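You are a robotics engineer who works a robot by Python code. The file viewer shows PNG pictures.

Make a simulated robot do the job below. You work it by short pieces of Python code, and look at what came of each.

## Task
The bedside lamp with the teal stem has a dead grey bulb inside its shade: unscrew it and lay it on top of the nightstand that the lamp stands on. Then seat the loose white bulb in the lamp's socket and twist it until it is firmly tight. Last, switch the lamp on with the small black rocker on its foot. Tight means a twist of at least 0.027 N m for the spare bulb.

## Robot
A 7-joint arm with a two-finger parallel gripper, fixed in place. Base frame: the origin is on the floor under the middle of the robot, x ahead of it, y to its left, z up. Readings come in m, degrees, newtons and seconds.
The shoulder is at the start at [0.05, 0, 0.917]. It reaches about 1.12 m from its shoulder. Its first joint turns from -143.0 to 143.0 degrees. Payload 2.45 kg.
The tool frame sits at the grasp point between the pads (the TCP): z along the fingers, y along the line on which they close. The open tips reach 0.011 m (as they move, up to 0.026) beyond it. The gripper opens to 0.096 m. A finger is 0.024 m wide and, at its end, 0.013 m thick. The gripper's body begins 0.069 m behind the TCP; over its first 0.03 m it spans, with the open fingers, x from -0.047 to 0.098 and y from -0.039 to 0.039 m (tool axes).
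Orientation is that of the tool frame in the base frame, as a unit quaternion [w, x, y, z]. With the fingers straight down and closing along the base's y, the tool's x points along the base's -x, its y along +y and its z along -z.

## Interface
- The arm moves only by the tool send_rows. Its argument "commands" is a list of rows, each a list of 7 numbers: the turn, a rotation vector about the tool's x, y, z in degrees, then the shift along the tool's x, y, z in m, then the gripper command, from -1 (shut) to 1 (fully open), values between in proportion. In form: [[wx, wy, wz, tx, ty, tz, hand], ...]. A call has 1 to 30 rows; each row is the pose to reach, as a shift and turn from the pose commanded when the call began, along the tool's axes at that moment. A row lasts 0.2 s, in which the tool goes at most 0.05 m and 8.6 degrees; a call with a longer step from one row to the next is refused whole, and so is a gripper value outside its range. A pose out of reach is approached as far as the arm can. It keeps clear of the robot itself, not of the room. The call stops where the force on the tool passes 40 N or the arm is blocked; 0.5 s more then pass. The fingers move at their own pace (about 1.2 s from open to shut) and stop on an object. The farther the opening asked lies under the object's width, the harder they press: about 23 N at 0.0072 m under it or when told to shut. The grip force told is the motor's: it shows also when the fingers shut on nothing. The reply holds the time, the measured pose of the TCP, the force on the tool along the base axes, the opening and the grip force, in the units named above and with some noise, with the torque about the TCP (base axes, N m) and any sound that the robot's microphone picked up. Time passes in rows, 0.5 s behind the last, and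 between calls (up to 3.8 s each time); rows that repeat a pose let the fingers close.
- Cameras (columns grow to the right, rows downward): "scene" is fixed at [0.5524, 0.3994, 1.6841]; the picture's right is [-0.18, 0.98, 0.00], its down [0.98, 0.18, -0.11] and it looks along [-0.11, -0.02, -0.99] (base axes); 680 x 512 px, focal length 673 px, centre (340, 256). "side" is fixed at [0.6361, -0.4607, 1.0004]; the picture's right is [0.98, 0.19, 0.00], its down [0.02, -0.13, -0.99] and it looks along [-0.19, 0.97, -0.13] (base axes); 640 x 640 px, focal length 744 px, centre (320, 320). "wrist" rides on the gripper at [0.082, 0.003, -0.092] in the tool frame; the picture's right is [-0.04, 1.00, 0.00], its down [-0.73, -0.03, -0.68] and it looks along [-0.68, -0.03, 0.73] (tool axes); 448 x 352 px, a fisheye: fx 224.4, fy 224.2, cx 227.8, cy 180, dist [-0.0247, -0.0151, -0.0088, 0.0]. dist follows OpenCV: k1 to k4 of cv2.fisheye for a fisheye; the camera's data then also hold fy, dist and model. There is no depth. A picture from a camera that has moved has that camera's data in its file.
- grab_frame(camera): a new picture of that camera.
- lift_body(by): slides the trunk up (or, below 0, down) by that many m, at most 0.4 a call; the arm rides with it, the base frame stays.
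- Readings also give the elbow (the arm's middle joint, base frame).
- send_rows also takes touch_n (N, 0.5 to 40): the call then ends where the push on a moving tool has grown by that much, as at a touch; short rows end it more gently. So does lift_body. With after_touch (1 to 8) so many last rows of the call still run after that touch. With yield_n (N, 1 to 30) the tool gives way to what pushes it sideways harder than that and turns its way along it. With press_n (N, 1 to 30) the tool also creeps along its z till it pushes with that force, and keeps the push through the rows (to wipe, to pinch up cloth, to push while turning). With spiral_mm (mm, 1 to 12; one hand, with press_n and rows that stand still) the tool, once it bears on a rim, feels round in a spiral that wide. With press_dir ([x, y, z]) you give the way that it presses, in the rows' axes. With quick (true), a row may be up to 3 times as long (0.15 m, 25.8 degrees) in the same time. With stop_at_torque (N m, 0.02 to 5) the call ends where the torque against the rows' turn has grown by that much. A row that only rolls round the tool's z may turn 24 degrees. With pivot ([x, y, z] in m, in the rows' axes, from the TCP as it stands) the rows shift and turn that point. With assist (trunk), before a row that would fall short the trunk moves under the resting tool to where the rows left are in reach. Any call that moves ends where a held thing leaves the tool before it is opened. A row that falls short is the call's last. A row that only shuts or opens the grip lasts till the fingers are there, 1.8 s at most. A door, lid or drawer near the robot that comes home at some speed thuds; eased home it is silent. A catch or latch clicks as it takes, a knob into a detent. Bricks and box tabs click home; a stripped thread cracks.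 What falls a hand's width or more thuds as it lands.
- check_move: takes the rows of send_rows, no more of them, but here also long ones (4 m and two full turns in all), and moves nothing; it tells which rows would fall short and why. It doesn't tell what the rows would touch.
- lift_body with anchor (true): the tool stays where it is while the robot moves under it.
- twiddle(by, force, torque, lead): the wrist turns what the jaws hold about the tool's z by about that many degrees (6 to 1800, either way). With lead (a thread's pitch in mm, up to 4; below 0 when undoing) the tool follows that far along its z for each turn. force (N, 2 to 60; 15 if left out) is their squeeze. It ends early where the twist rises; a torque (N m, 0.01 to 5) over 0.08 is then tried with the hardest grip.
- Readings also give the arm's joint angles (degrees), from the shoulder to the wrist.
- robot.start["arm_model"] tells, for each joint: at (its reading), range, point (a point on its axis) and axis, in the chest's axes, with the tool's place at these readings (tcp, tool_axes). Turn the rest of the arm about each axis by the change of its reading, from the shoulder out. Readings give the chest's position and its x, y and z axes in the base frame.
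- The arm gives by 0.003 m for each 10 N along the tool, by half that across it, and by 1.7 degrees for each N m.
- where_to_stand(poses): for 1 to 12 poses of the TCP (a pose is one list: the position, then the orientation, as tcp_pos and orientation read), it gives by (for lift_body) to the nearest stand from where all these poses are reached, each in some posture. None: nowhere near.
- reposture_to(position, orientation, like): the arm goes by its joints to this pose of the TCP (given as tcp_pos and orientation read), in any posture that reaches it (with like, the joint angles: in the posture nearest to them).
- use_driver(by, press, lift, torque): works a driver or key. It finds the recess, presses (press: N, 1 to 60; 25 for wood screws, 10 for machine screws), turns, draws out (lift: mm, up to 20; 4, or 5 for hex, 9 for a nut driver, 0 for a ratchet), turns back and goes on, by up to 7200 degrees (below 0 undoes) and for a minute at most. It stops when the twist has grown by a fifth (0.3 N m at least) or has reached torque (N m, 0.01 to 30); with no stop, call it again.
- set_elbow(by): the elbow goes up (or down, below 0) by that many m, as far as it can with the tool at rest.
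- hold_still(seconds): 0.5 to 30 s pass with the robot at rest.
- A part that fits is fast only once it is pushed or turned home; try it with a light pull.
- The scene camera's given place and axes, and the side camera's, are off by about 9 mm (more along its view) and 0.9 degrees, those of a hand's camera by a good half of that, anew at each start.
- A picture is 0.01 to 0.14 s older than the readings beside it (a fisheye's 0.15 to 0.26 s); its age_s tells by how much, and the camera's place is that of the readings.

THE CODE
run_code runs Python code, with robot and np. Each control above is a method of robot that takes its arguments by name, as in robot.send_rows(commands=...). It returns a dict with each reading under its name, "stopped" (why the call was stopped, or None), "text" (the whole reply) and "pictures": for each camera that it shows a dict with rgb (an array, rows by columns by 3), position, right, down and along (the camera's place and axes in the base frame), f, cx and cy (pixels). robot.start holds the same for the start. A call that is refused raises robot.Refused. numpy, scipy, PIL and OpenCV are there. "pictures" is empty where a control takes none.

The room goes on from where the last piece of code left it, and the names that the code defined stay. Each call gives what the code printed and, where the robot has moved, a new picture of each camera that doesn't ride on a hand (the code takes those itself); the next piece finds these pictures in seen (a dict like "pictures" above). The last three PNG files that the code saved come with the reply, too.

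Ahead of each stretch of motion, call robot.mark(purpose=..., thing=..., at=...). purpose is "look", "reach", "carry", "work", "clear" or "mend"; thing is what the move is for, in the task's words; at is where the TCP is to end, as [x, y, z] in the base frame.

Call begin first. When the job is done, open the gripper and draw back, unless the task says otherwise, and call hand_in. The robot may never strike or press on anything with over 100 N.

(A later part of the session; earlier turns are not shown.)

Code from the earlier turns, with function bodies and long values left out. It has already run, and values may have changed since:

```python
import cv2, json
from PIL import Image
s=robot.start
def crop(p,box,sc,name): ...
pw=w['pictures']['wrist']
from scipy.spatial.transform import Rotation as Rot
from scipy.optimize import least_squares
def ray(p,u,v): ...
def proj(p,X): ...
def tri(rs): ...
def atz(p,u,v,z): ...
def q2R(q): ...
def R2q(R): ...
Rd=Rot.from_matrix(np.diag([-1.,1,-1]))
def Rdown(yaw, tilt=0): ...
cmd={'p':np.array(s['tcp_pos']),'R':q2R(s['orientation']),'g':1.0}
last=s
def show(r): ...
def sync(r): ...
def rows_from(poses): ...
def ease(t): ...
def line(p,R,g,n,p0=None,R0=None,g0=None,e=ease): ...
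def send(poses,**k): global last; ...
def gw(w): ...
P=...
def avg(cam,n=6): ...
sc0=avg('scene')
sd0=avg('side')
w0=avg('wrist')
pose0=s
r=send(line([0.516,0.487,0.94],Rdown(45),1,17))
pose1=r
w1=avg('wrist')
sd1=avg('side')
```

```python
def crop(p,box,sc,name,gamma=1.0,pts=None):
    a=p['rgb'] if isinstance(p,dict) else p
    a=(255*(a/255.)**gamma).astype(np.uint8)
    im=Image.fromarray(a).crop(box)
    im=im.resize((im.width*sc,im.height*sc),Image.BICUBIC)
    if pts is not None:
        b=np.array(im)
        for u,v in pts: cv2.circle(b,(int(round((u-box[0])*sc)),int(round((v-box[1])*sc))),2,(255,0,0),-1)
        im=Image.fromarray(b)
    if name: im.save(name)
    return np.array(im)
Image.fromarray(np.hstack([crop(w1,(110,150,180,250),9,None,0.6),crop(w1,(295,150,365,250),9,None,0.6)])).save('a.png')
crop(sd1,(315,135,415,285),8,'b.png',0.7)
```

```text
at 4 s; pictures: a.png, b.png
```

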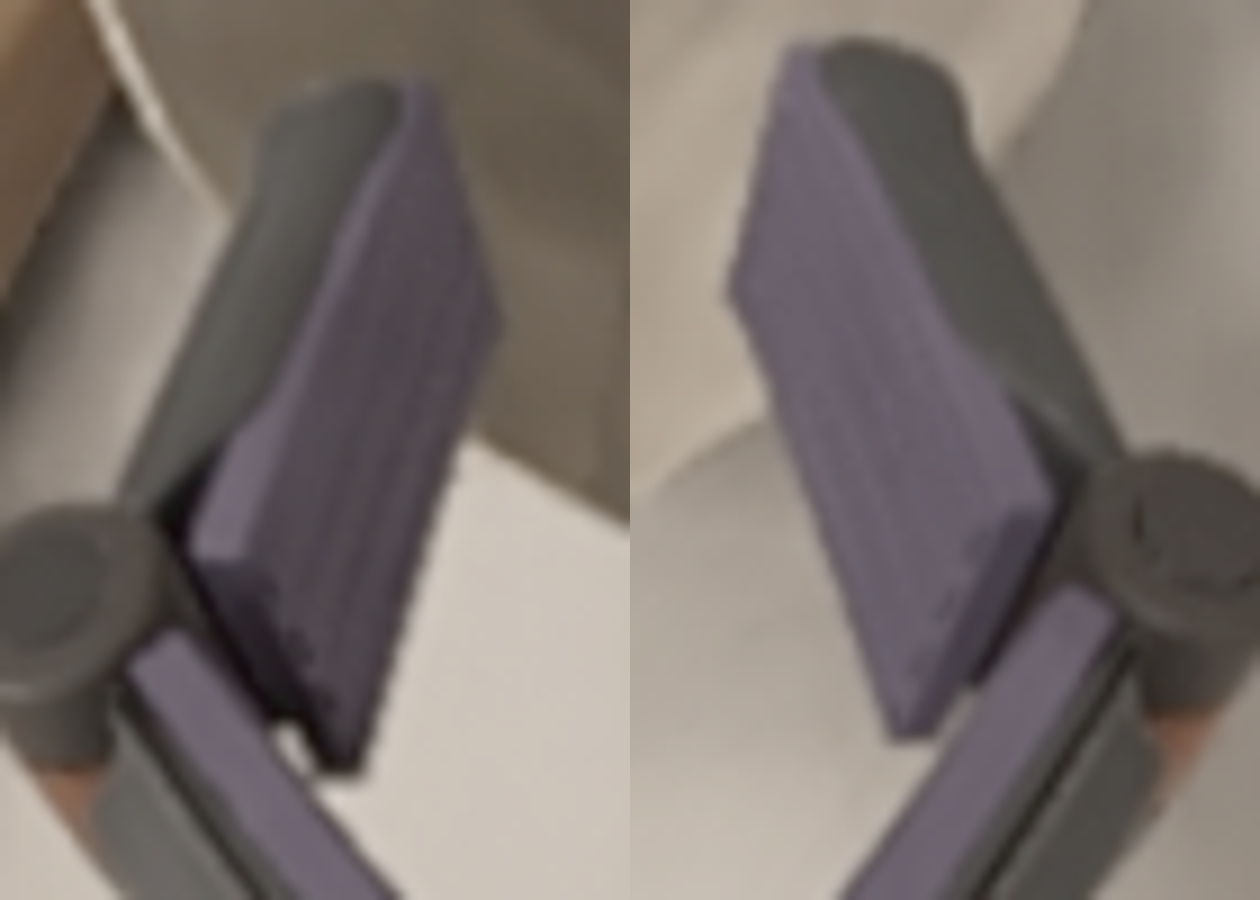

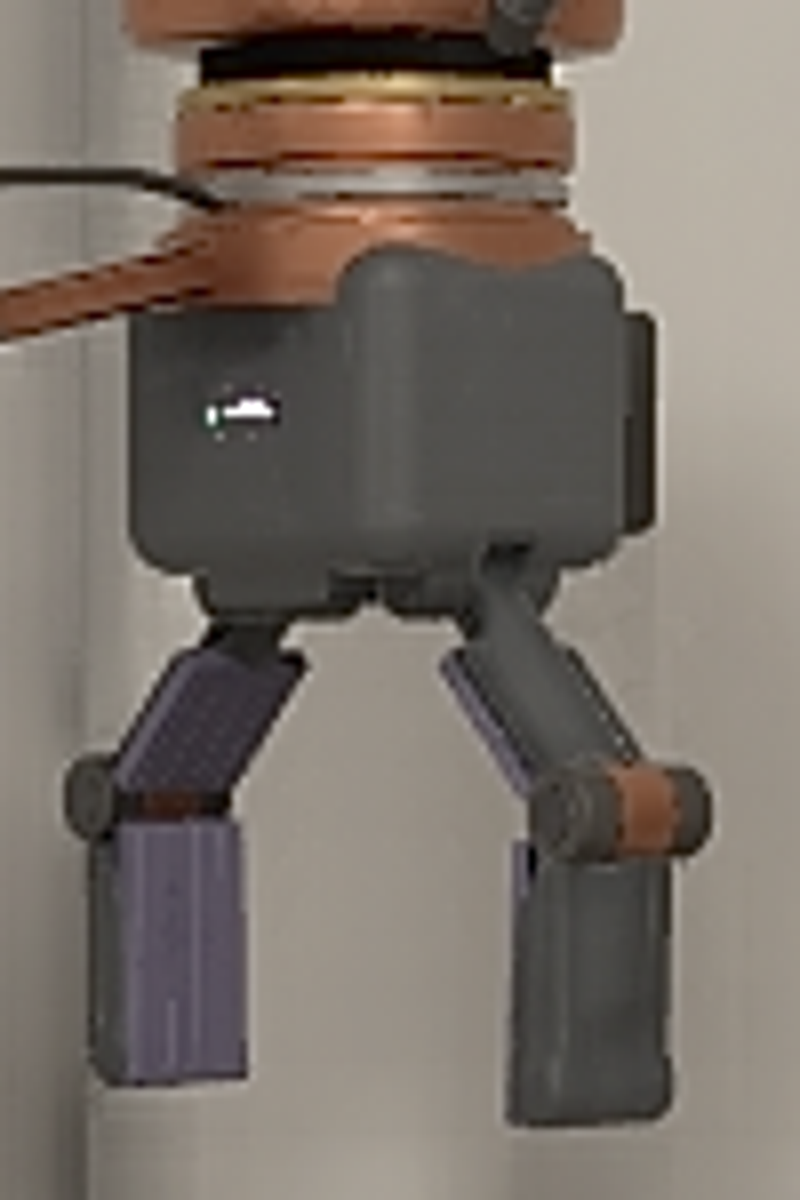

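```python
from scipy.ndimage import map_coordinates, gaussian_filter
def T(r): return np.array(r['tcp_pos']),q2R(r['orientation'])
def adj(p,d):
    M=np.stack([p['right'],p['down'],p['along']],1)
    q=dict(p);q['position']=p['position']+M@d[:3]
    M2=M@Rot.from_rotvec(d[3:]).as_matrix();q['right'],q['down'],q['along']=M2.T
    return q
views={'sc0':(sc0,'scene'),'sd0':(sd0,'side'),'sd1':(sd1,'side'),'w0':(w0,'wrist'),'w1':(w1,'wrist')}
par=dict(lx=.517,ly=.487,zt=.893,rt=.097,zb=.755,rb=.115,gz=.822,br=.03,wx=.567,wy=.254,wz=.645,fx=.51,fy=.476,fz=.584,fr=.074,a=.0115,pt=.011,pr=-.032,kx=.476,ky=.44,kz=.596,tz=.565,c1x=.565,c1y=.132,c2x=.22,c2y=.476)
fing=[('w1',pose1,1,-1,'pt',158.3,158.3),('w1',pose1,-1,-1,'pt',165.9,186.4),('w1',pose1,1,-1,'pr',137.2,212.2),('w1',pose1,-1,-1,'pr',150.2,236.4),
('w1',pose1,1,1,'pt',312.2,154.7),('w1',pose1,-1,1,'pt',305.6,182.4),('w1',pose1,1,1,'pr',336.7,206.9),('w1',pose1,-1,1,'pr',323.9,232.4),
('sd1',pose1,1,1,'pt',331.6,270.6),('sd1',pose1,-1,1,'pt',346,269.8),('sd1',pose1,1,1,'pr',331.2,238),('sd1',pose1,-1,1,'pr',345.4,237.7),('sd1',pose1,1,-1,'pt',378.5,275.9),('sd1',pose1,1,-1,'pr',379.1,240.4),
('sd0',pose0,1,1,'pt',223.3,86.7),('sd0',pose0,-1,1,'pt',254.5,85.8),('sd0',pose0,1,1,'pr',222.8,24.5),('sd0',pose0,-1,1,'pr',254.3,23.5),('sd0',pose0,-1,-1,'pt',212,56.7)]
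def cp(pts,off,sc): return np.array(pts,float)/sc+off
circ=[('w1',('lx','ly','zt','rt'),cp([(700,660),(600,648),(520,620),(800,645),(880,617),(345,355),(1055,350),(1030,460),(372,480),(375,250),(1020,230),(640,52),(760,55),(560,76),(850,82)],(0,0),3)),
('w1',('lx','ly','zb','rb'),cp([(700,3),(620,12),(780,13),(434,240),(957,240),(700,479),(600,464),(800,460),(470,365),(925,360)],(0,0),3)),
('w1',('lx','ly','gz','br'),cp([(609,343),(790,340),(700,257)],(0,0),3)),
('w1',('fx','fy','fz','fr'),cp([(583,155),(803,158),(670,61),(720,63),(615,90),(775,95)],(0,0),3)),
('sc0',('lx','ly','zt','rt'),cp([(549,478),(1216,480),(600,300),(600,650),(1160,300),(1160,660),(700,200),(720,765)],(200,200),4)),
('sc0',('lx','ly','zb','rb'),cp([(484,487),(1171,480),(810,139),(825,836),(560,270),(560,705)],(200,200),4)),
('sc0',('lx','ly','gz','br'),cp([(764,478),(953,478),(858,383),(858,573)],(200,200),4)),
('sc0',('wx','wy','wz','br'),cp([(102,496),(257,496),(180,418),(180,574)],(200,200),4)),
('sc0',('fx','fy','fz','fr'),cp([(583,462),(765,279),(765,645),(893,333)],(200,200),4)),
('sd1',('lx','ly','zt','rt'),cp([(190,816),(812,818),(500,780),(500,852)],(240,100),4)),
('sd1',('lx','ly','zb','rb'),cp([(136,1218),(864,1218),(500,1309),(300,1292),(700,1292)],(240,100),4)),
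('sd0',('wx','wy','wz','br'),cp([(497,597),(963,600)],(290,500),8)),
('sd0',('fx','fy','fz','fr'),cp([(77,300),(972,300),(480,472),(250,437)],(290,500),8)),
]
pts=[('sd0',('wx','wy','wz'),381.25,574.8,1),('w1',('wx','wy','wz'),118,17.3,1),('w0',('wx','wy','wz'),311.2,86.5,1),
('sc0',('kx','ky','kz'),373.5,289.7,.7),('sd0',('kx','ky','kz'),324.3,536,.7),('w0',('kx','ky','kz'),363.2,61.2,.7),('w1',('kx','ky','kz'),230.2,32,.7),
('sc0',('c1x','c1y','tz'),180,309,1),('w0',('c1x','c1y','tz'),261.5,74.5,1),('sc0',('c2x','c2y','tz'),419,147,1),('sd0',('c2x','c2y','tz'),149.5,534,1)]
ang=np.linspace(0,2*np.pi,361)
def circle(c):return np.stack([c[0]+c[3]*np.cos(ang),c[1]+c[3]*np.sin(ang),np.full_like(ang,c[2])],1)
def unpack(x,names):
    D={'scene':x[0:6],'side':x[6:12],'wrist':x[12:18]};return D,dict(zip(names,x[18:]))
extra=[]
def resid(x,names,verbose=False):
    D,P=unpack(x,names);V={k:adj(p,D[c]) for k,(p,c) in views.items()}
    res=[D['scene']/[.005,.005,.008,.009,.009,.009],D['side']/[.005,.005,.008,.009,.009,.009],D['wrist']/[.003,.003,.004,.005,.005,.005],[(P['pt']-.011)/.0007,(P['a']-.0115)/.001]]
    for v,po,sx,sy,zn,u,w in fing:
        p,R=T(po);e=proj(V[v],p+R.apply([sx*P['a'],sy*.048,P[zn]]))[0]-[u,w];res.append(e/.8)
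        if verbose:print(v,sx,sy,zn,e.round(1))
    for v,ns,uv in circ:
        c=proj(V[v],circle([P[n] for n in ns]));t=np.diff(c,axis=0);L=(t**2).sum(1);es=[]
        for q in uv:
            k=np.clip(((q-c[:-1])*t).sum(1)/L,0,1);d=q-c[:-1]-k[:,None]*t;i=np.argmin((d**2).sum(1))
            es.append(np.linalg.norm(d[i])*np.sign(t[i,0]*d[i,1]-t[i,1]*d[i,0]))
        res.append(np.array(es)/.6)
        if verbose:print(v,ns,np.round(es,1))
    for v,ns,u,w,sg in pts:
        e=proj(V[v],[P[n] for n in ns])[0]-[u,w];res.append(e/sg)
        if verbose:print(v,ns,e.round(1))
    for f in extra: res.append(f(V,P))
    return np.concatenate(res)
def fit(verbose=True):
    global D,PP,V
    names=list(par);x0=np.r_[np.zeros(18),[par[n] for n in names]]
    o=least_squares(resid,x0,args=(names,),x_scale=.01,loss='soft_l1',f_scale=1.5)
    resid(o.x,names,verbose);D,PP=unpack(o.x,names);V={k:adj(p,D[c]) for k,(p,c) in views.items()}
    sd=np.sqrt(np.diag(np.linalg.pinv(o.jac.T@o.jac)))[18:]
    print(D);print({n:(round(float(PP[n]),4),round(float(e),4)) for n,e in zip(names,sd)})
fit()
```

```text
w1 1 -1 pt [-0.7 -0.1]
w1 -1 -1 pt [-0.3 -1.4]
w1 1 -1 pr [ 1.2 -0.1]
w1 -1 -1 pr [1.7 1.5]
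w1 1 1 pt [ 0.3 -0.7]
w1 -1 1 pt [ 0.2 -1.2]
w1 1 1 pr [-1.6 -0. ]
w1 -1 1 pr [-1.5  1. ]
sd1 1 1 pt [ 0.3 -0.2]
sd1 -1 1 pt [-0.2 -0.1]
sd1 1 1 pr [ 0.8 -0.1]
sd1 -1 1 pr [ 0.6 -0.1]
sd1 1 -1 pt [-0.6 -0.5]
sd1 1 -1 pr [-0.7 -0.2]
sd0 1 1 pt [ 0.4 -1.2]
sd0 -1 1 pt [-0.5 -1.2]
sd0 1 1 pr [-0.1  0.6]
sd0 -1 1 pr [-1.1  0.1]
sd0 -1 -1 pt [0.6 0.6]
w1 ('lx', 'ly', 'zt', 'rt') [-0.  -0.2  0.1 -0.7  0.   1.   1.  -0.3  1.2 -1.  -0.2  0.6 -0.6 -0.1
 -1.3]
w1 ('lx', 'ly', 'zb', 'rb') [-0.2  0.   0.8 -1.5 -0.4 -0.6 -0.5 -0.2 -0.9  0.3]
w1 ('lx', 'ly', 'gz', 'br') [0.2 0.1 0.1]
w1 ('fx', 'fy', 'fz', 'fr') [-0.6 -0.4  0.5  0.2 -0.3 -0.3]
sc0 ('lx', 'ly', 'zt', 'rt') [ 0.2  0.8 -0.2 -0.2  0.3 -0.4 -0.6 -0.6]
sc0 ('lx', 'ly', 'zb', 'rb') [ 0.4 -0.9  0.4  0.6 -0.2  0.9]
sc0 ('lx', 'ly', 'gz', 'br') [-0.1 -0.1 -0.1 -0.1]
sc0 ('wx', 'wy', 'wz', 'br') [-0.  -0.   0.1  0. ]
sc0 ('fx', 'fy', 'fz', 'fr') [ 0.   0.  -0.1 -0. ]
sd1 ('lx', 'ly', 'zt', 'rt') [2.4 1.3 0.  0.2]
sd1 ('lx', 'ly', 'zb', 'rb') [ 0.8  0.6 -0.2  0.  -1.4]
sd0 ('wx', 'wy', 'wz', 'br') [-0. -0.]
sd0 ('fx', 'fy', 'fz', 'fr') [ 0.2  0.5 -0.6  0.4]
sd0 ('wx', 'wy', 'wz') [0.  0.1]
w1 ('wx', 'wy', 'wz') [-0.4 -0.3]
w0 ('wx', 'wy', 'wz') [ 0.8 -0.7]
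sc0 ('kx', 'ky', 'kz') [ 0.3 -0.2]
sd0 ('kx', 'ky', 'kz') [0.2 0.1]
w0 ('kx', 'ky', 'kz') [0.7 0.1]
w1 ('kx', 'ky', 'kz') [-0.3 -0.5]
sc0 ('c1x', 'c1y', 'tz') [-0.8  0.1]
w0 ('c1x', 'c1y', 'tz') [ 2.4 -0.5]
sc0 ('c2x', 'c2y', 'tz') [0.1 0.1]
sd0 ('c2x', 'c2y', 'tz') [-0.1  0.2]
{'scene': array([-0.0088,  0.0015, -0.0008,  0.0028,  0.0136, -0.0031]), 'side': array([-0.0045, -0.0015, -0.0009, -0.0064,  0.011 ,  0.0025]), 'wrist': array([-0.007 , -0.0039, -0.01  , -0.    ,  0.0017, -0.0034])}
{'lx': (0.5206, 0.0005), 'ly': (0.4923, 0.0006), 'zt': (0.8891, 0.0009), 'rt': (0.0979, 0.0005), 'zb': (0.757, 0.0012), 'rb': (0.1186, 0.0005), 'gz': (0.8339, 0.0019), 'br': (0.03, 0.0002), 'wx': (0.5665, 0.0012), 'wy': (0.2581, 0.0012), 'wz': (0.6357, 0.0018), 'fx': (0.5101, 0.0009), 'fy': (0.4842, 0.0012), 'fz': (0.5757, 0.0017), 'fr': (0.075, 0.0004), 'a': (0.0116, 0.0002), 'pt': (0.011, 0.0007), 'pr': (-0.0319, 0.0008), 'kx': (0.4745, 0.001), 'ky': (0.4478, 0.0013), 'kz': (0.5864, 0.0018), 'tz': (0.553, 0.0026), 'c1x': (0.5627, 0.0022), 'c1y': (0.1349, 0.0025), 'c2x': (0.2155, 0.0017), 'c2y': (0.484, 0.0023)}
at 4 s; pictures: none, as the robot has not moved
```

```python
import inspect
par.update(yt=.048,yr=.048)
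def resid(x,names,verbose=False):
    D,P=unpack(x,names);V={k:adj(p,D[c]) for k,(p,c) in views.items()}
    res=[D['scene']/[.005,.005,.008,.009,.009,.009],D['side']/[.005,.005,.008,.009,.009,.009],D['wrist']/[.003,.003,.004,.005,.005,.005],[(P['pt']-.011)/.0007,(P['a']-.0115)/.001,(P['yt']-.048)/.001,(P['yr']-.048)/.002]]
    for v,po,sx,sy,zn,u,w in fing:
        p,R=T(po);e=proj(V[v],p+R.apply([sx*P['a'],sy*P['yt' if zn=='pt' else 'yr'],P[zn]]))[0]-[u,w];res.append(e/.8)
        if verbose:print(v,sx,sy,zn,e.round(1))
    for v,ns,uv in circ:
        c=proj(V[v],circle([P[n] for n in ns]));t=np.diff(c,axis=0);L=(t**2).sum(1);es=[]
        for q in uv:
            k=np.clip(((q-c[:-1])*t).sum(1)/L,0,1);d=q-c[:-1]-k[:,None]*t;i=np.argmin((d**2).sum(1))
            es.append(np.linalg.norm(d[i])*np.sign(t[i,0]*d[i,1]-t[i,1]*d[i,0]))
        res.append(np.array(es)/.6)
        if verbose:print(v,ns,np.round(es,1))
    for v,ns,u,w,sg in pts:
        e=proj(V[v],[P[n] for n in ns])[0]-[u,w];res.append(e/sg)
        if verbose:print(v,ns,e.round(1))
    for f in extra: res.append(f(V,P))
    return np.concatenate(res)
fit(False)
pp=np.vstack([proj(V['w1'],circle([PP[n] for n in ns])[::10]) for ns in [('lx','ly','zt','rt'),('lx','ly','zb','rb'),('lx','ly','gz','br'),('fx','fy','fz','fr')]])
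crop(w1,(100,0,370,230),5,'a.png',0.8,pp)
```

```text
{'scene': array([-0.0118, -0.0005, -0.007 ,  0.0023,  0.0151, -0.0035]), 'side': array([-0.0034,  0.0002, -0.0018, -0.0042,  0.0092,  0.0039]), 'wrist': array([-0.007 , -0.0045, -0.0136, -0.0026,  0.0006, -0.0039])}
{'lx': (0.5198, 0.0005), 'ly': (0.4911, 0.0006), 'zt': (0.8901, 0.001), 'rt': (0.0988, 0.0005), 'zb': (0.7578, 0.0012), 'rb': (0.1192, 0.0005), 'gz': (0.8345, 0.0019), 'br': (0.0301, 0.0002), 'wx': (0.5662, 0.0011), 'wy': (0.256, 0.0013), 'wz': (0.6366, 0.0018), 'fx': (0.5093, 0.0009), 'fy': (0.483, 0.0012), 'fz': (0.5768, 0.0016), 'fr': (0.0752, 0.0004), 'a': (0.0119, 0.0002), 'pt': (0.0111, 0.0007), 'pr': (-0.0324, 0.0008), 'kx': (0.4737, 0.001), 'ky': (0.4466, 0.0014), 'kz': (0.5874, 0.0018), 'tz': (0.5544, 0.0025), 'c1x': (0.5623, 0.0021), 'c1y': (0.1326, 0.0025), 'c2x': (0.2141, 0.0018), 'c2y': (0.4831, 0.0024), 'yt': (0.0489, 0.0004), 'yr': (0.0503, 0.0004)}
at 4 s; pictures: a.png
```

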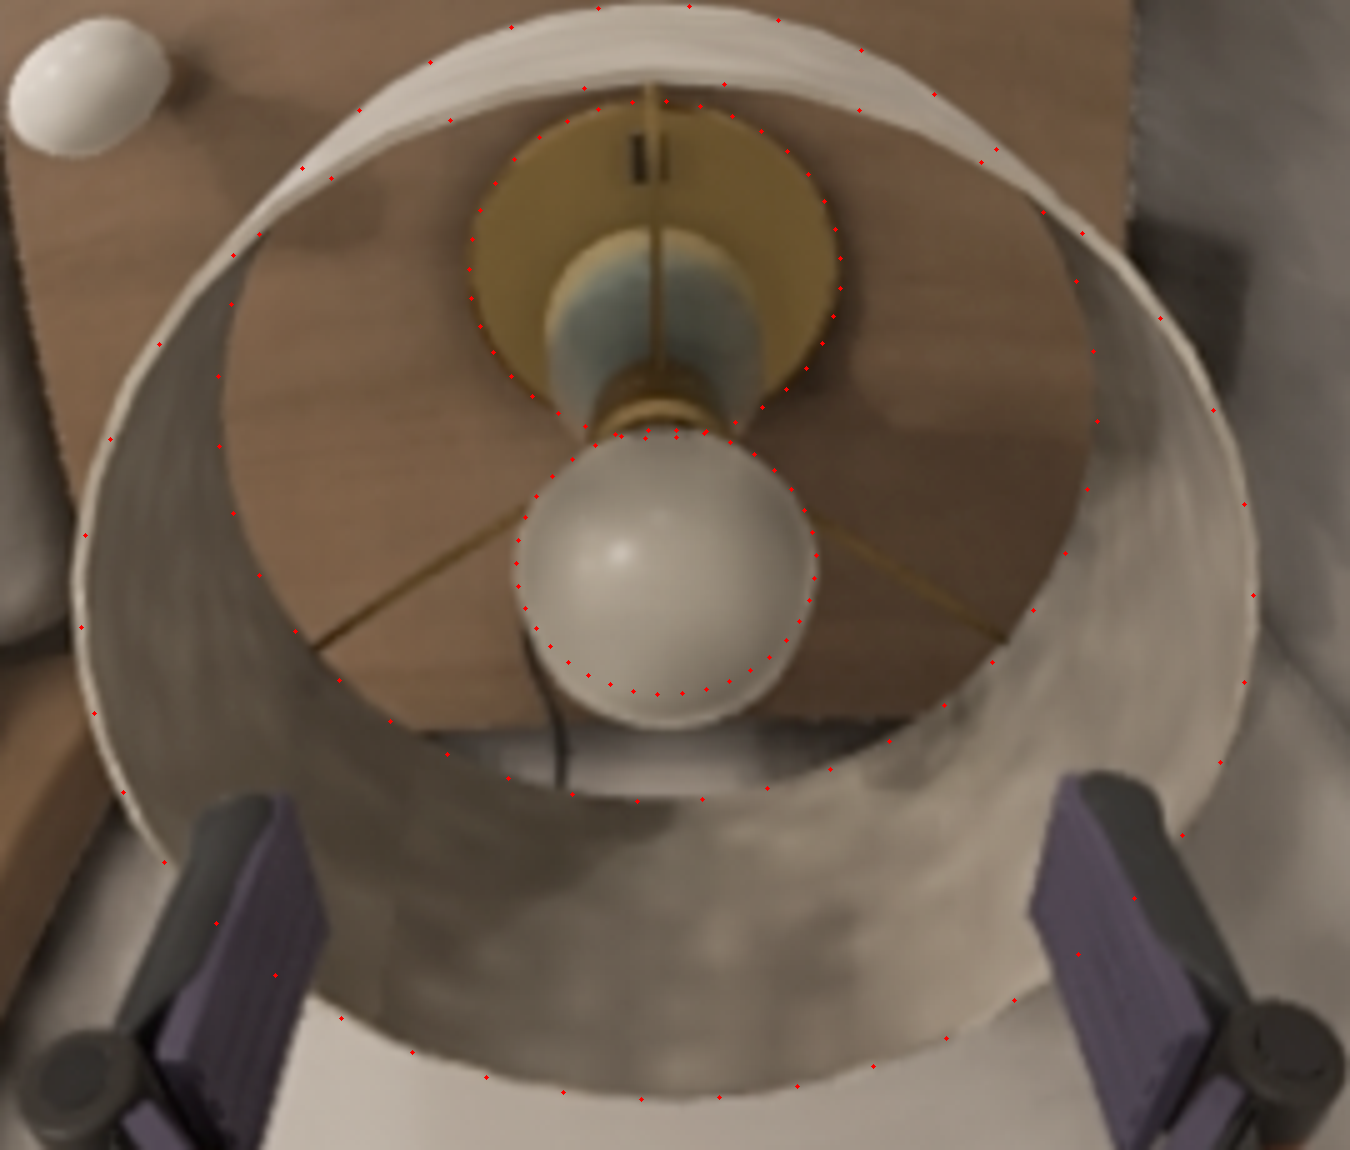

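```python
robot.mark(purpose='reach',thing='dead grey bulb',at=[0.520,0.4915,0.835])
p0=cmd['p'].copy();tg=np.array([0.520,0.4915,0.835]);n=9
po=[]
for i in range(1,n+1):
    e=ease(i/n);exy=ease(min(1,i/4))
    po.append((np.r_[p0[:2]+(tg-p0)[:2]*exy,p0[2]+(tg-p0)[2]*e],Rdown(45),gw(0.08)))
r=send(po);pose2=r
w2=avg('wrist');sd2=avg('side')
views['w2']=(w2,'wrist')
v2=adj(w2,D['wrist'])
pp=np.vstack([proj(v2,circle([PP[n] for n in ns])[::10]) for ns in [('lx','ly','zt','rt'),('lx','ly','zb','rb'),('lx','ly','gz','br'),('fx','fy','fz','fr')]])
crop(w2,(0,0,448,352),3,'a.png',0.8,pp)
```

```text
time_s: 6.1
tcp_pos: [0.5214, 0.4928, 0.8355]
orientation: [-0.002, -0.384, 0.923, 0.002]
wrist_force: [-0.1, -0.1, -0.9]
ft_torque: [-0.04, -0.02, 0.0]
width: 0.0802
grasp_force: 0.0
joint angles: [-29.2, 23.0, -12.2, 8.8, 9.0, 24.7, 4.6]
elbow: [0.386, 0.3317, 1.192]
joints allow a turn about the tool's z of: [170.0, -180.0]
trunk travel left (down, up): [-0.577, 0.063]
chest position: [-0.0011, 0.0003, 1.0027]
chest axes: [[1.0, 0.0, -0.0001], [0.0, 1.0, -0.0004], [0.0001, 0.0004, 1.0]]
at 6 s; pictures: scene, side, a.png
```

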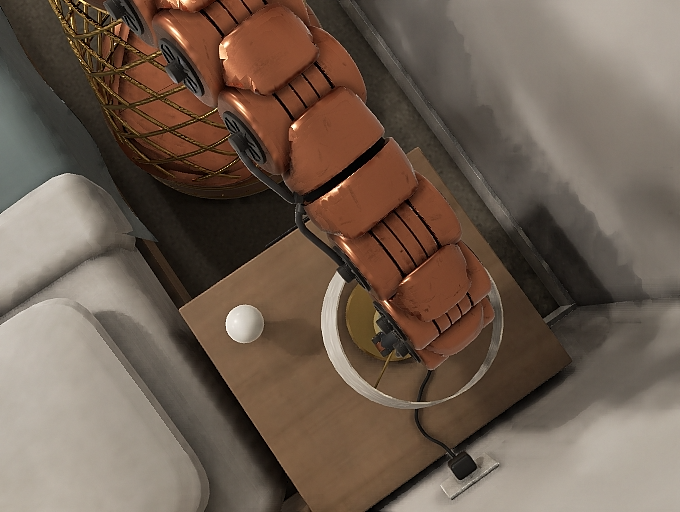

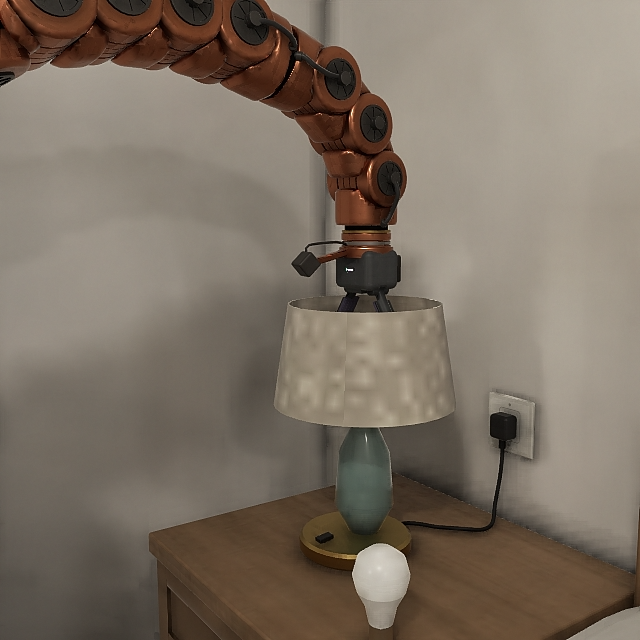

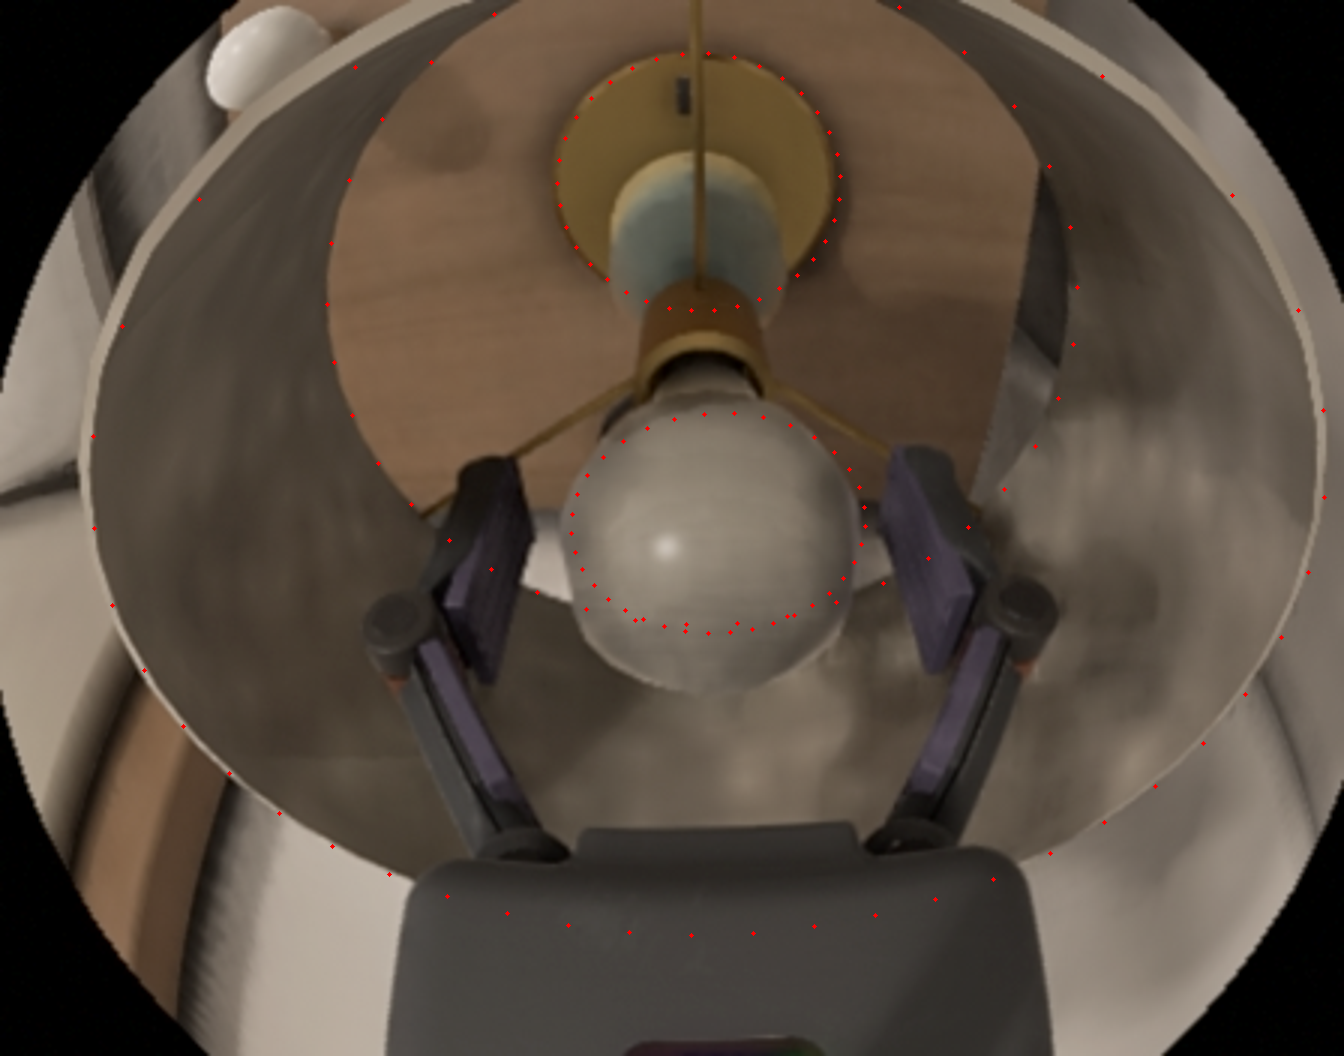

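```python
circ+= [('w2',('lx','ly','zt','rt'),cp([(85,470),(1321,450),(130,650),(240,783),(380,868),(1280,630),(1180,760),(1040,850),(125,295),(1290,290),(250,125),(1160,112)],(0,0),3)),
('w2',('lx','ly','zb','rb'),cp([(327,290),(1068,280),(365,140),(430,58),(1015,115),(950,45),(370,445),(410,503),(545,595),(870,588)],(0,0),3)),
('w2',('fx','fy','fz','fr'),cp([(555,178),(837,175),(680,53),(600,85),(790,88)],(0,0),3))]
def sph(v,uv,ns):
    def f(V,P):
        c=np.array([P[n] for n in ns[:3]]);return np.array([(np.linalg.norm(np.cross(c-o,d))-P[ns[3]])/.0004 for o,d in [ray(V[v],*q) for q in uv]])
    return f
extra.append(sph('w2',cp([(560,535),(860,530)],(0,0),3),('lx','ly','gz','br')))
fit(False)
crop(sd2,(280,200,450,330),7,'a.png',0.8,np.vstack([proj(V['sd1'],circle([PP['lx'],PP['ly'],PP['zt'],PP['rt']])[::10]),proj(V['sd1'],[T(pose2)[0]+T(pose2)[1].apply([0,0,-z]) for z in np.arange(0,.2,.01)])]))
crop(w2,(140,70,330,250),6,'b.png',0.7)
```

```text
{'scene': array([-0.0111, -0.0002, -0.0086,  0.0032,  0.0123, -0.0018]), 'side': array([-0.0028,  0.0024, -0.0049, -0.0021,  0.0084,  0.0054]), 'wrist': array([-0.006 , -0.0037, -0.0143,  0.0025, -0.0058, -0.0033])}
{'lx': (0.5199, 0.0005), 'ly': (0.4895, 0.0005), 'zt': (0.8901, 0.0009), 'rt': (0.0991, 0.0003), 'zb': (0.7572, 0.0011), 'rb': (0.1194, 0.0004), 'gz': (0.835, 0.0017), 'br': (0.0301, 0.0002), 'wx': (0.566, 0.001), 'wy': (0.2532, 0.0011), 'wz': (0.6363, 0.0017), 'fx': (0.5092, 0.0008), 'fy': (0.4799, 0.0009), 'fz': (0.577, 0.0015), 'fr': (0.0751, 0.0004), 'a': (0.0119, 0.0002), 'pt': (0.011, 0.0007), 'pr': (-0.0328, 0.0008), 'kx': (0.4733, 0.001), 'ky': (0.4442, 0.0012), 'kz': (0.5874, 0.0017), 'tz': (0.5547, 0.0024), 'c1x': (0.5613, 0.002), 'c1y': (0.1295, 0.0022), 'c2x': (0.2136, 0.0017), 'c2y': (0.481, 0.0023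), 'yt': (0.0492, 0.0004), 'yr': (0.0504, 0.0004)}
at 6 s; pictures: a.png, b.png
```

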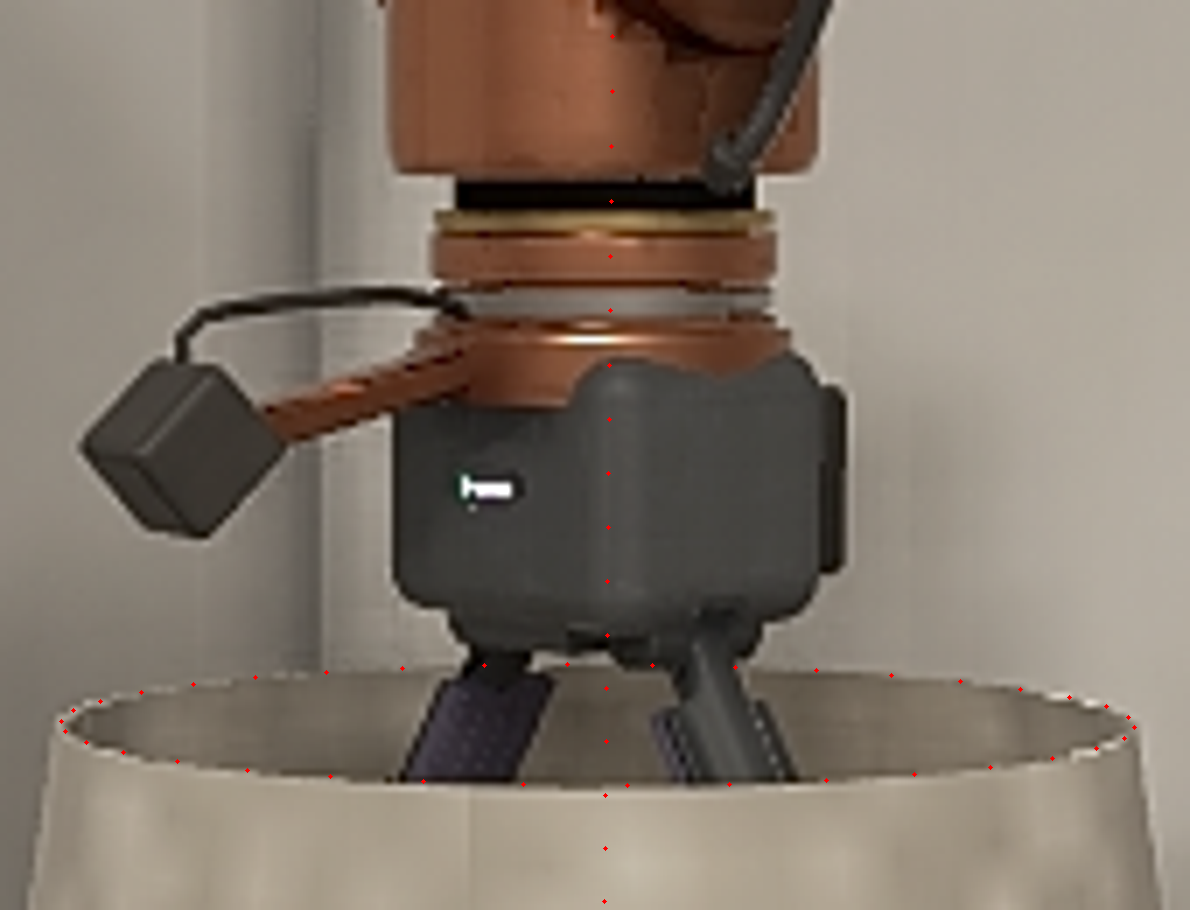

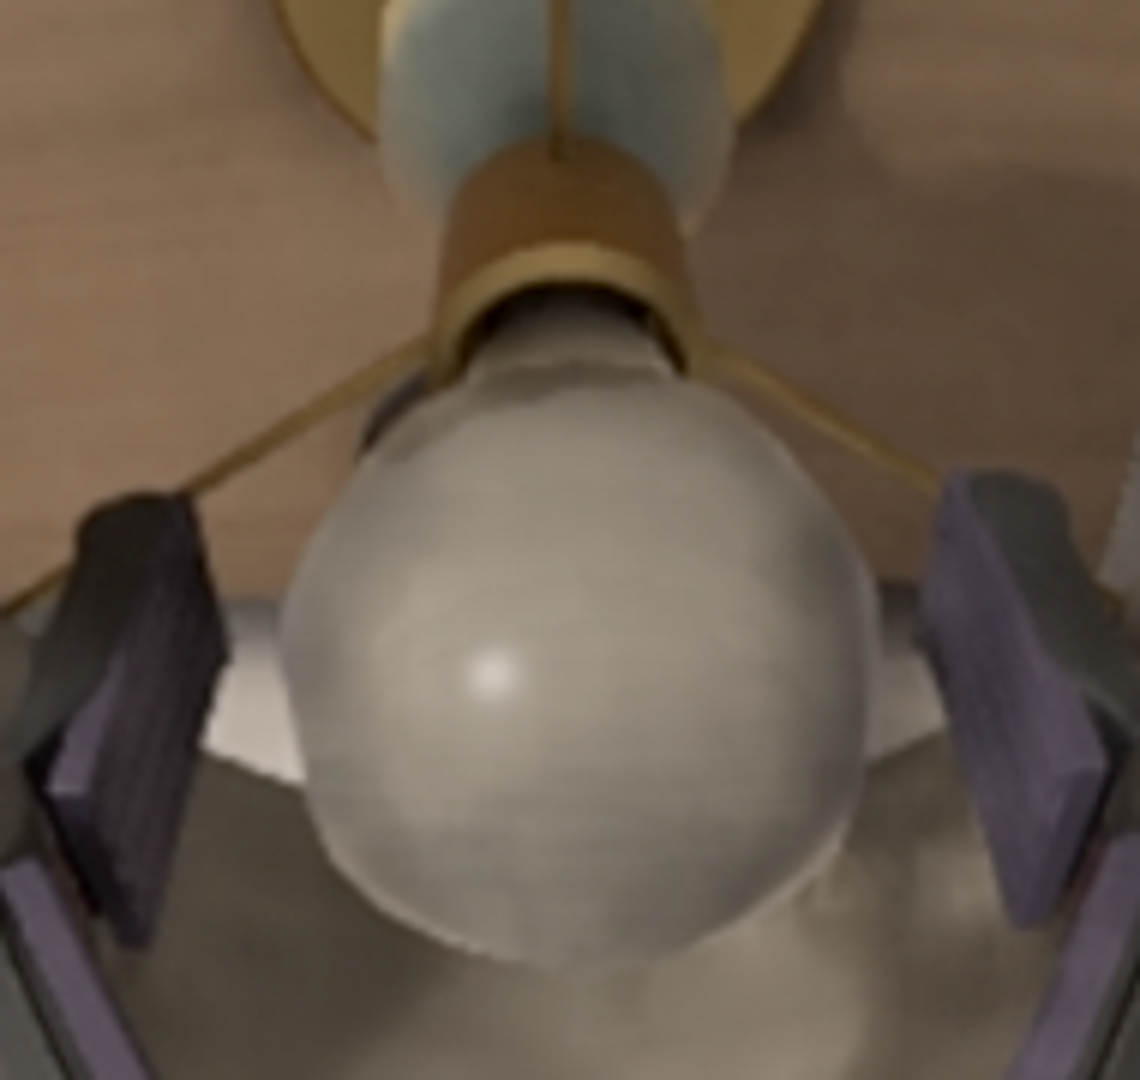

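```python
print([robot.grab_frame(camera='wrist')['pictures']['wrist']['position'] for i in range(4)])
robot.mark(purpose='work',thing='dead grey bulb: unscrew it',at=[0.520,0.4915,0.843])
r=robot.twiddle(by=-1440,force=12,lead=-3.6);show(r);last=r;pose3=r
w3=avg('wrist');crop(w3,(0,0,448,352),3,'a.png',0.8)
```

```text
[array([0.4612, 0.4362, 0.9274]), array([0.4612, 0.4362, 0.9274]), array([0.4612, 0.4362, 0.9274]), array([0.4612, 0.4362, 0.9274])]
time_s: 30.7
tcp_pos: [0.5207, 0.4893, 0.8485]
orientation: [0.002, 0.976, 0.22, -0.001]
wrist_force: [-0.8, 0.6, 0.6]
ft_torque: [0.05, 0.01, 0.02]
width: 0.0587
grasp_force: 22.7
joint angles: [-5.0, 27.5, -27.4, 0.1, 5.9, 31.4, -145.4]
elbow: [0.4063, 0.2904, 1.1423]
trunk travel left (down, up): [-0.579, 0.061]
chest position: [0.0006, 0.0001, 1.0035]
chest axes: [[1.0, 0.0, 0.0], [0.0, 1.0, -0.0003], [0.0, 0.0003, 1.0]]
fingers rolled: -520.0
strokes: 4
stopped: it has come off its thread and is still held
at 31 s; pictures: scene, side, a.png
```

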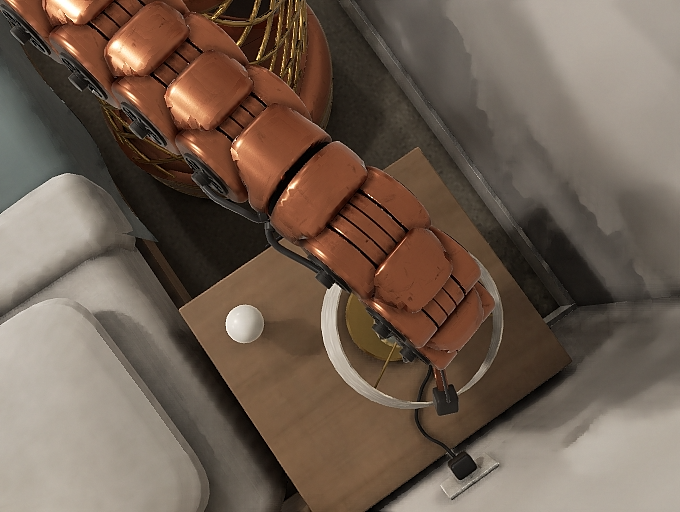

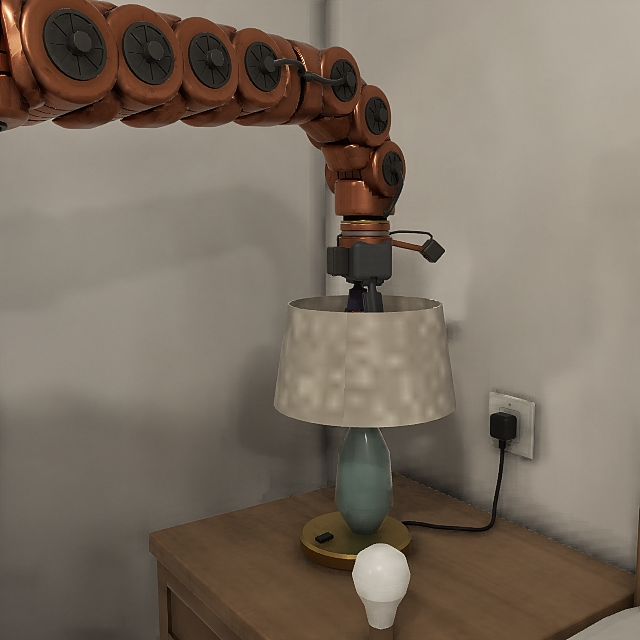

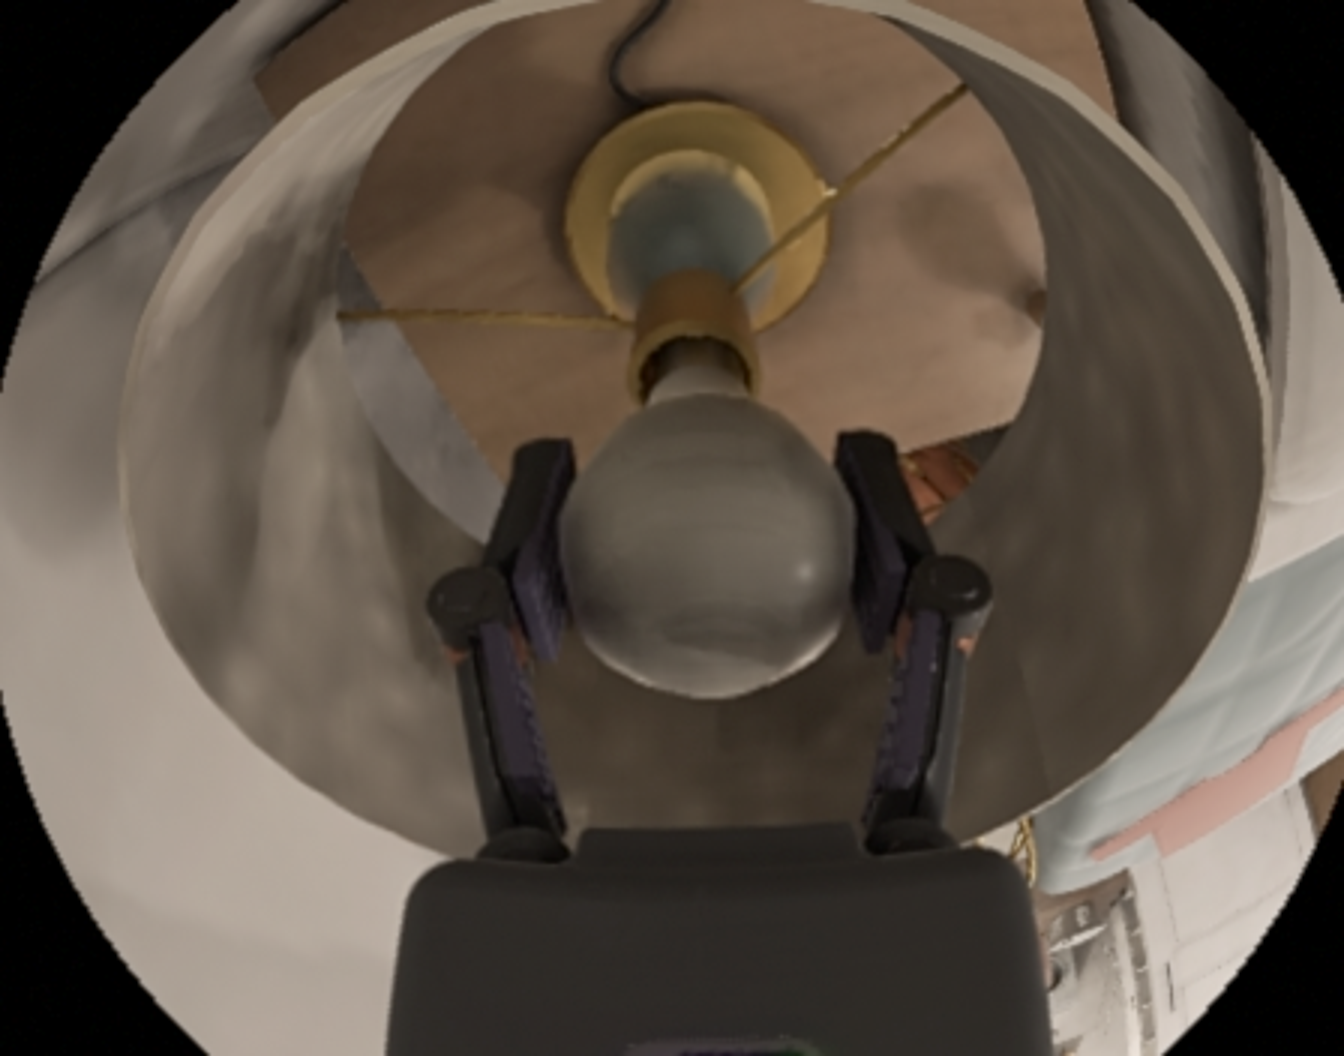

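```python
views['w3']=(w3,'wrist')
circ+= [('w3',('lx','ly','zt','rt'),cp([(123,450),(1267,420),(170,620),(260,737),(400,830),(1222,650),(1140,745),(1000,828),(165,275),(1235,280),(290,125),(1100,115)],(0,0),3)),
('w3',('lx','ly','zb','rb'),cp([(338,290),(1047,280),(368,160),(430,65),(1020,160),(950,65),(380,440),(470,535),(1020,410),(960,497)],(0,0),3)),
('w3',('fx','fy','fz','fr'),cp([(565,222),(832,225),(695,101),(610,130),(785,130)],(0,0),3))]
fit(False)
def path(wps,n,rad=0.06,e=ease):
    wps=[np.array(w,float) for w in wps];P=[wps[0]]
    rad=np.broadcast_to(rad,(max(len(wps)-2,1),))
    for a,b,c,rr in zip(wps,wps[1:],wps[2:],rad):
        la,lc=np.linalg.norm(a-b),np.linalg.norm(c-b)
        A=b+(a-b)/la*min(rr,la*.5);C=b+(c-b)/lc*min(rr,lc*.5)
        for t in np.linspace(0,1,20):P.append((1-t)**2*A+2*t*(1-t)*b+t*t*C)
    P.append(wps[-1]);P=np.array(P);L=np.r_[0,np.cumsum(np.linalg.norm(np.diff(P,axis=0),axis=1))]
    return [np.array([np.interp(e(i/n)*L[-1],L,P[:,k]) for k in range(3)]) for i in range(1,n+1)]
def yaw_of(R):
    x=R.apply([-1,0,0]);return np.degrees(np.arctan2(x[1],x[0]))
def trap(t,a=.2):
    t=min(max(t,0),1);v=1/(1-a)
    return v*t*t/(2*a) if t<a else (1-v*(1-t)**2/(2*a) if t>1-a else v*(t-a/2))
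sync(pose3);y0=yaw_of(cmd['R'])%360;cmd['R']=Rdown(y0);print(y0)
GH=gw(0.0525);cmd['g']=GH
spot=np.array([0.695,0.378]);n=27
ps=path([cmd['p'],[*cmd['p'][:2],1.015],[*spot,1.015],[*spot,0.655]],n,0.07)
po=[(p,Rdown(y0+(75-y0)*trap((i+1-4)/(n-5))),GH) for i,p in enumerate(ps)]
for p,R,g in po: print(p,round(np.hypot(p[0]-.52,p[1]-.49),3),round(yaw_of(R)%360))
print(robot.check_move(commands=rows_from(po))['text'])
```

```text
{'scene': array([-0.0109,  0.0002, -0.0093,  0.0034,  0.0138, -0.0026]), 'side': array([-0.0028,  0.0028, -0.006 , -0.0023,  0.0084,  0.0054]), 'wrist': array([-0.0052, -0.0035, -0.013 ,  0.0026, -0.0046, -0.0016])}
{'lx': (0.5198, 0.0001), 'ly': (0.4913, 0.0001), 'zt': (0.889, 0.0008), 'rt': (0.0994, 0.0003), 'zb': (0.7558, 0.0009), 'rb': (0.1194, 0.0004), 'gz': (0.8337, 0.0017), 'br': (0.0302, 0.0002), 'wx': (0.566, 0.0007), 'wy': (0.2549, 0.001), 'wz': (0.6346, 0.0016), 'fx': (0.509, 0.0004), 'fy': (0.4821, 0.0004), 'fz': (0.575, 0.0013), 'fr': (0.0754, 0.0003), 'a': (0.0118, 0.0002), 'pt': (0.0111, 0.0007), 'pr': (-0.0326, 0.0008), 'kx': (0.4731, 0.0008), 'ky': (0.4463, 0.0011), 'kz': (0.5856, 0.0015), 'tz': (0.5529, 0.0022), 'c1x': (0.5617, 0.0018), 'c1y': (0.1311, 0.0021), 'c2x': (0.2126, 0.0016), 'c2y': (0.483, 0.0022), 'yt': (0.0489, 0.0004), 'yr': (0.0499, 0.0005)}
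205.40518334609783
[0.5207 0.4893 0.8508] 0.001 205
[0.5207 0.4893 0.8577] 0.001 205
[0.5207 0.4893 0.869 ] 0.001 205
[0.5207 0.4893 0.8847] 0.001 205
[0.5207 0.4893 0.9045] 0.001 205
[0.5207 0.4893 0.9281] 0.001 202
[0.5211 0.4891 0.9552] 0.001 198
[0.5275 0.4849 0.9844] 0.009 192
[0.547  0.4725 1.0072] 0.032 185
[0.5758 0.4541 1.0149] 0.066 177
[0.6071 0.4341 1.015 ] 0.104 170
[0.6396 0.4134 1.0149] 0.142 162
[0.6714 0.3931 1.0055] 0.18 155
[0.6914 0.3803 0.975 ] 0.204 148
[0.695  0.378  0.9362] 0.208 140
[0.695  0.378  0.8977] 0.208 133
[0.695  0.378  0.8605] 0.208 125
[0.695  0.378  0.8251] 0.208 118
[0.695  0.378  0.7921] 0.208 111
[0.695  0.378  0.7618] 0.208 103
[0.695  0.378  0.7346] 0.208 96
[0.695 0.378 0.711] 0.208 88
[0.695  0.378  0.6912] 0.208 83
[0.695  0.378  0.6755] 0.208 78
[0.695  0.378  0.6642] 0.208 76
[0.695  0.378  0.6573] 0.208 75
[0.695 0.378 0.655] 0.208 75
would fall short: row 12, 13, 14, 15, 16, 22, 23, 24, 25, 26, 27 (row 12: joint 6 at its end (1 is at the shoulder); short by 0.019 m and 4.0 degrees; the last pose is in reach with the trunk moved by -0.1 m; with assist the robot looks for a place from which the rows are in reach)
at 31 s; pictures: scene, side
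```

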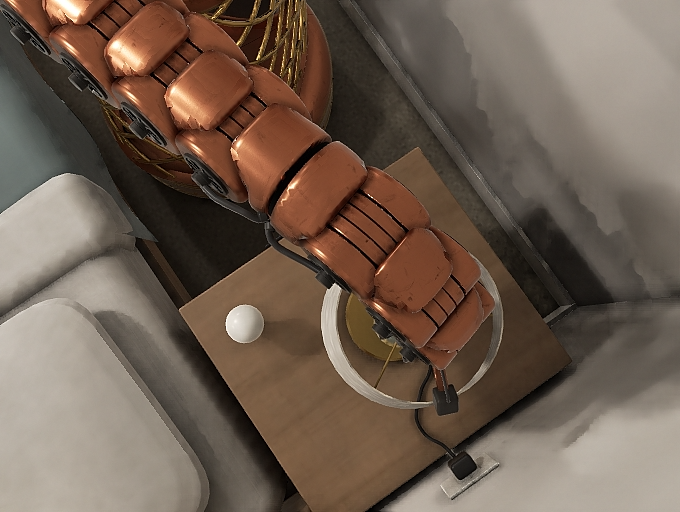

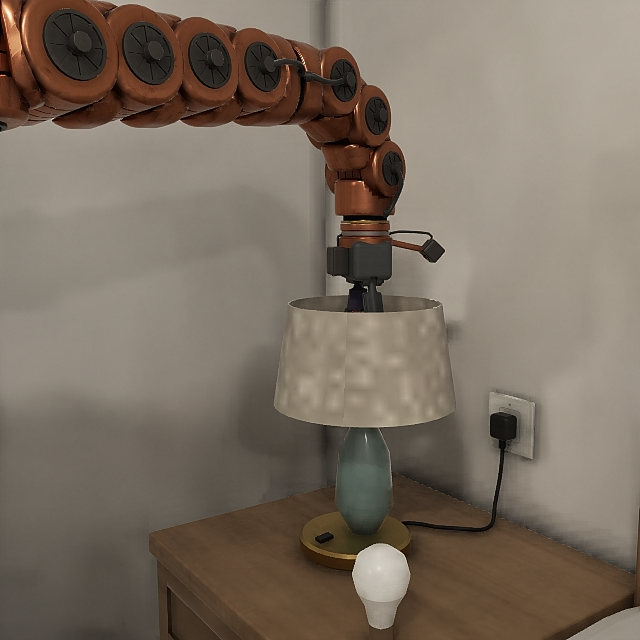

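```python
GH=-1;cmd['g']=GH
def carry(spot,yaw,n=27,zt=1.01,ze=0.655):
    ps=path([cmd['p'],[*cmd['p'][:2],zt],[*spot,zt],[*spot,ze]],n,0.07)
    return [(p,Rdown(y0+(yaw-y0)*trap((i+1-4)/(n-5))),GH) for i,p in enumerate(ps)]
for sp,yw in [((0.66,0.34),70),((0.65,0.335),70),((0.67,0.355),70),((0.325,0.48),75)]:
    print(sp,robot.check_move(commands=rows_from(carry(sp,yw,ze=0.63)))['text'])
```

```text
(0.66, 0.34) every row is in reach
(0.65, 0.335) every row is in reach
(0.67, 0.355) every row is in reach
(0.325, 0.48) every row is in reach
at 31 s; pictures: scene, side
```

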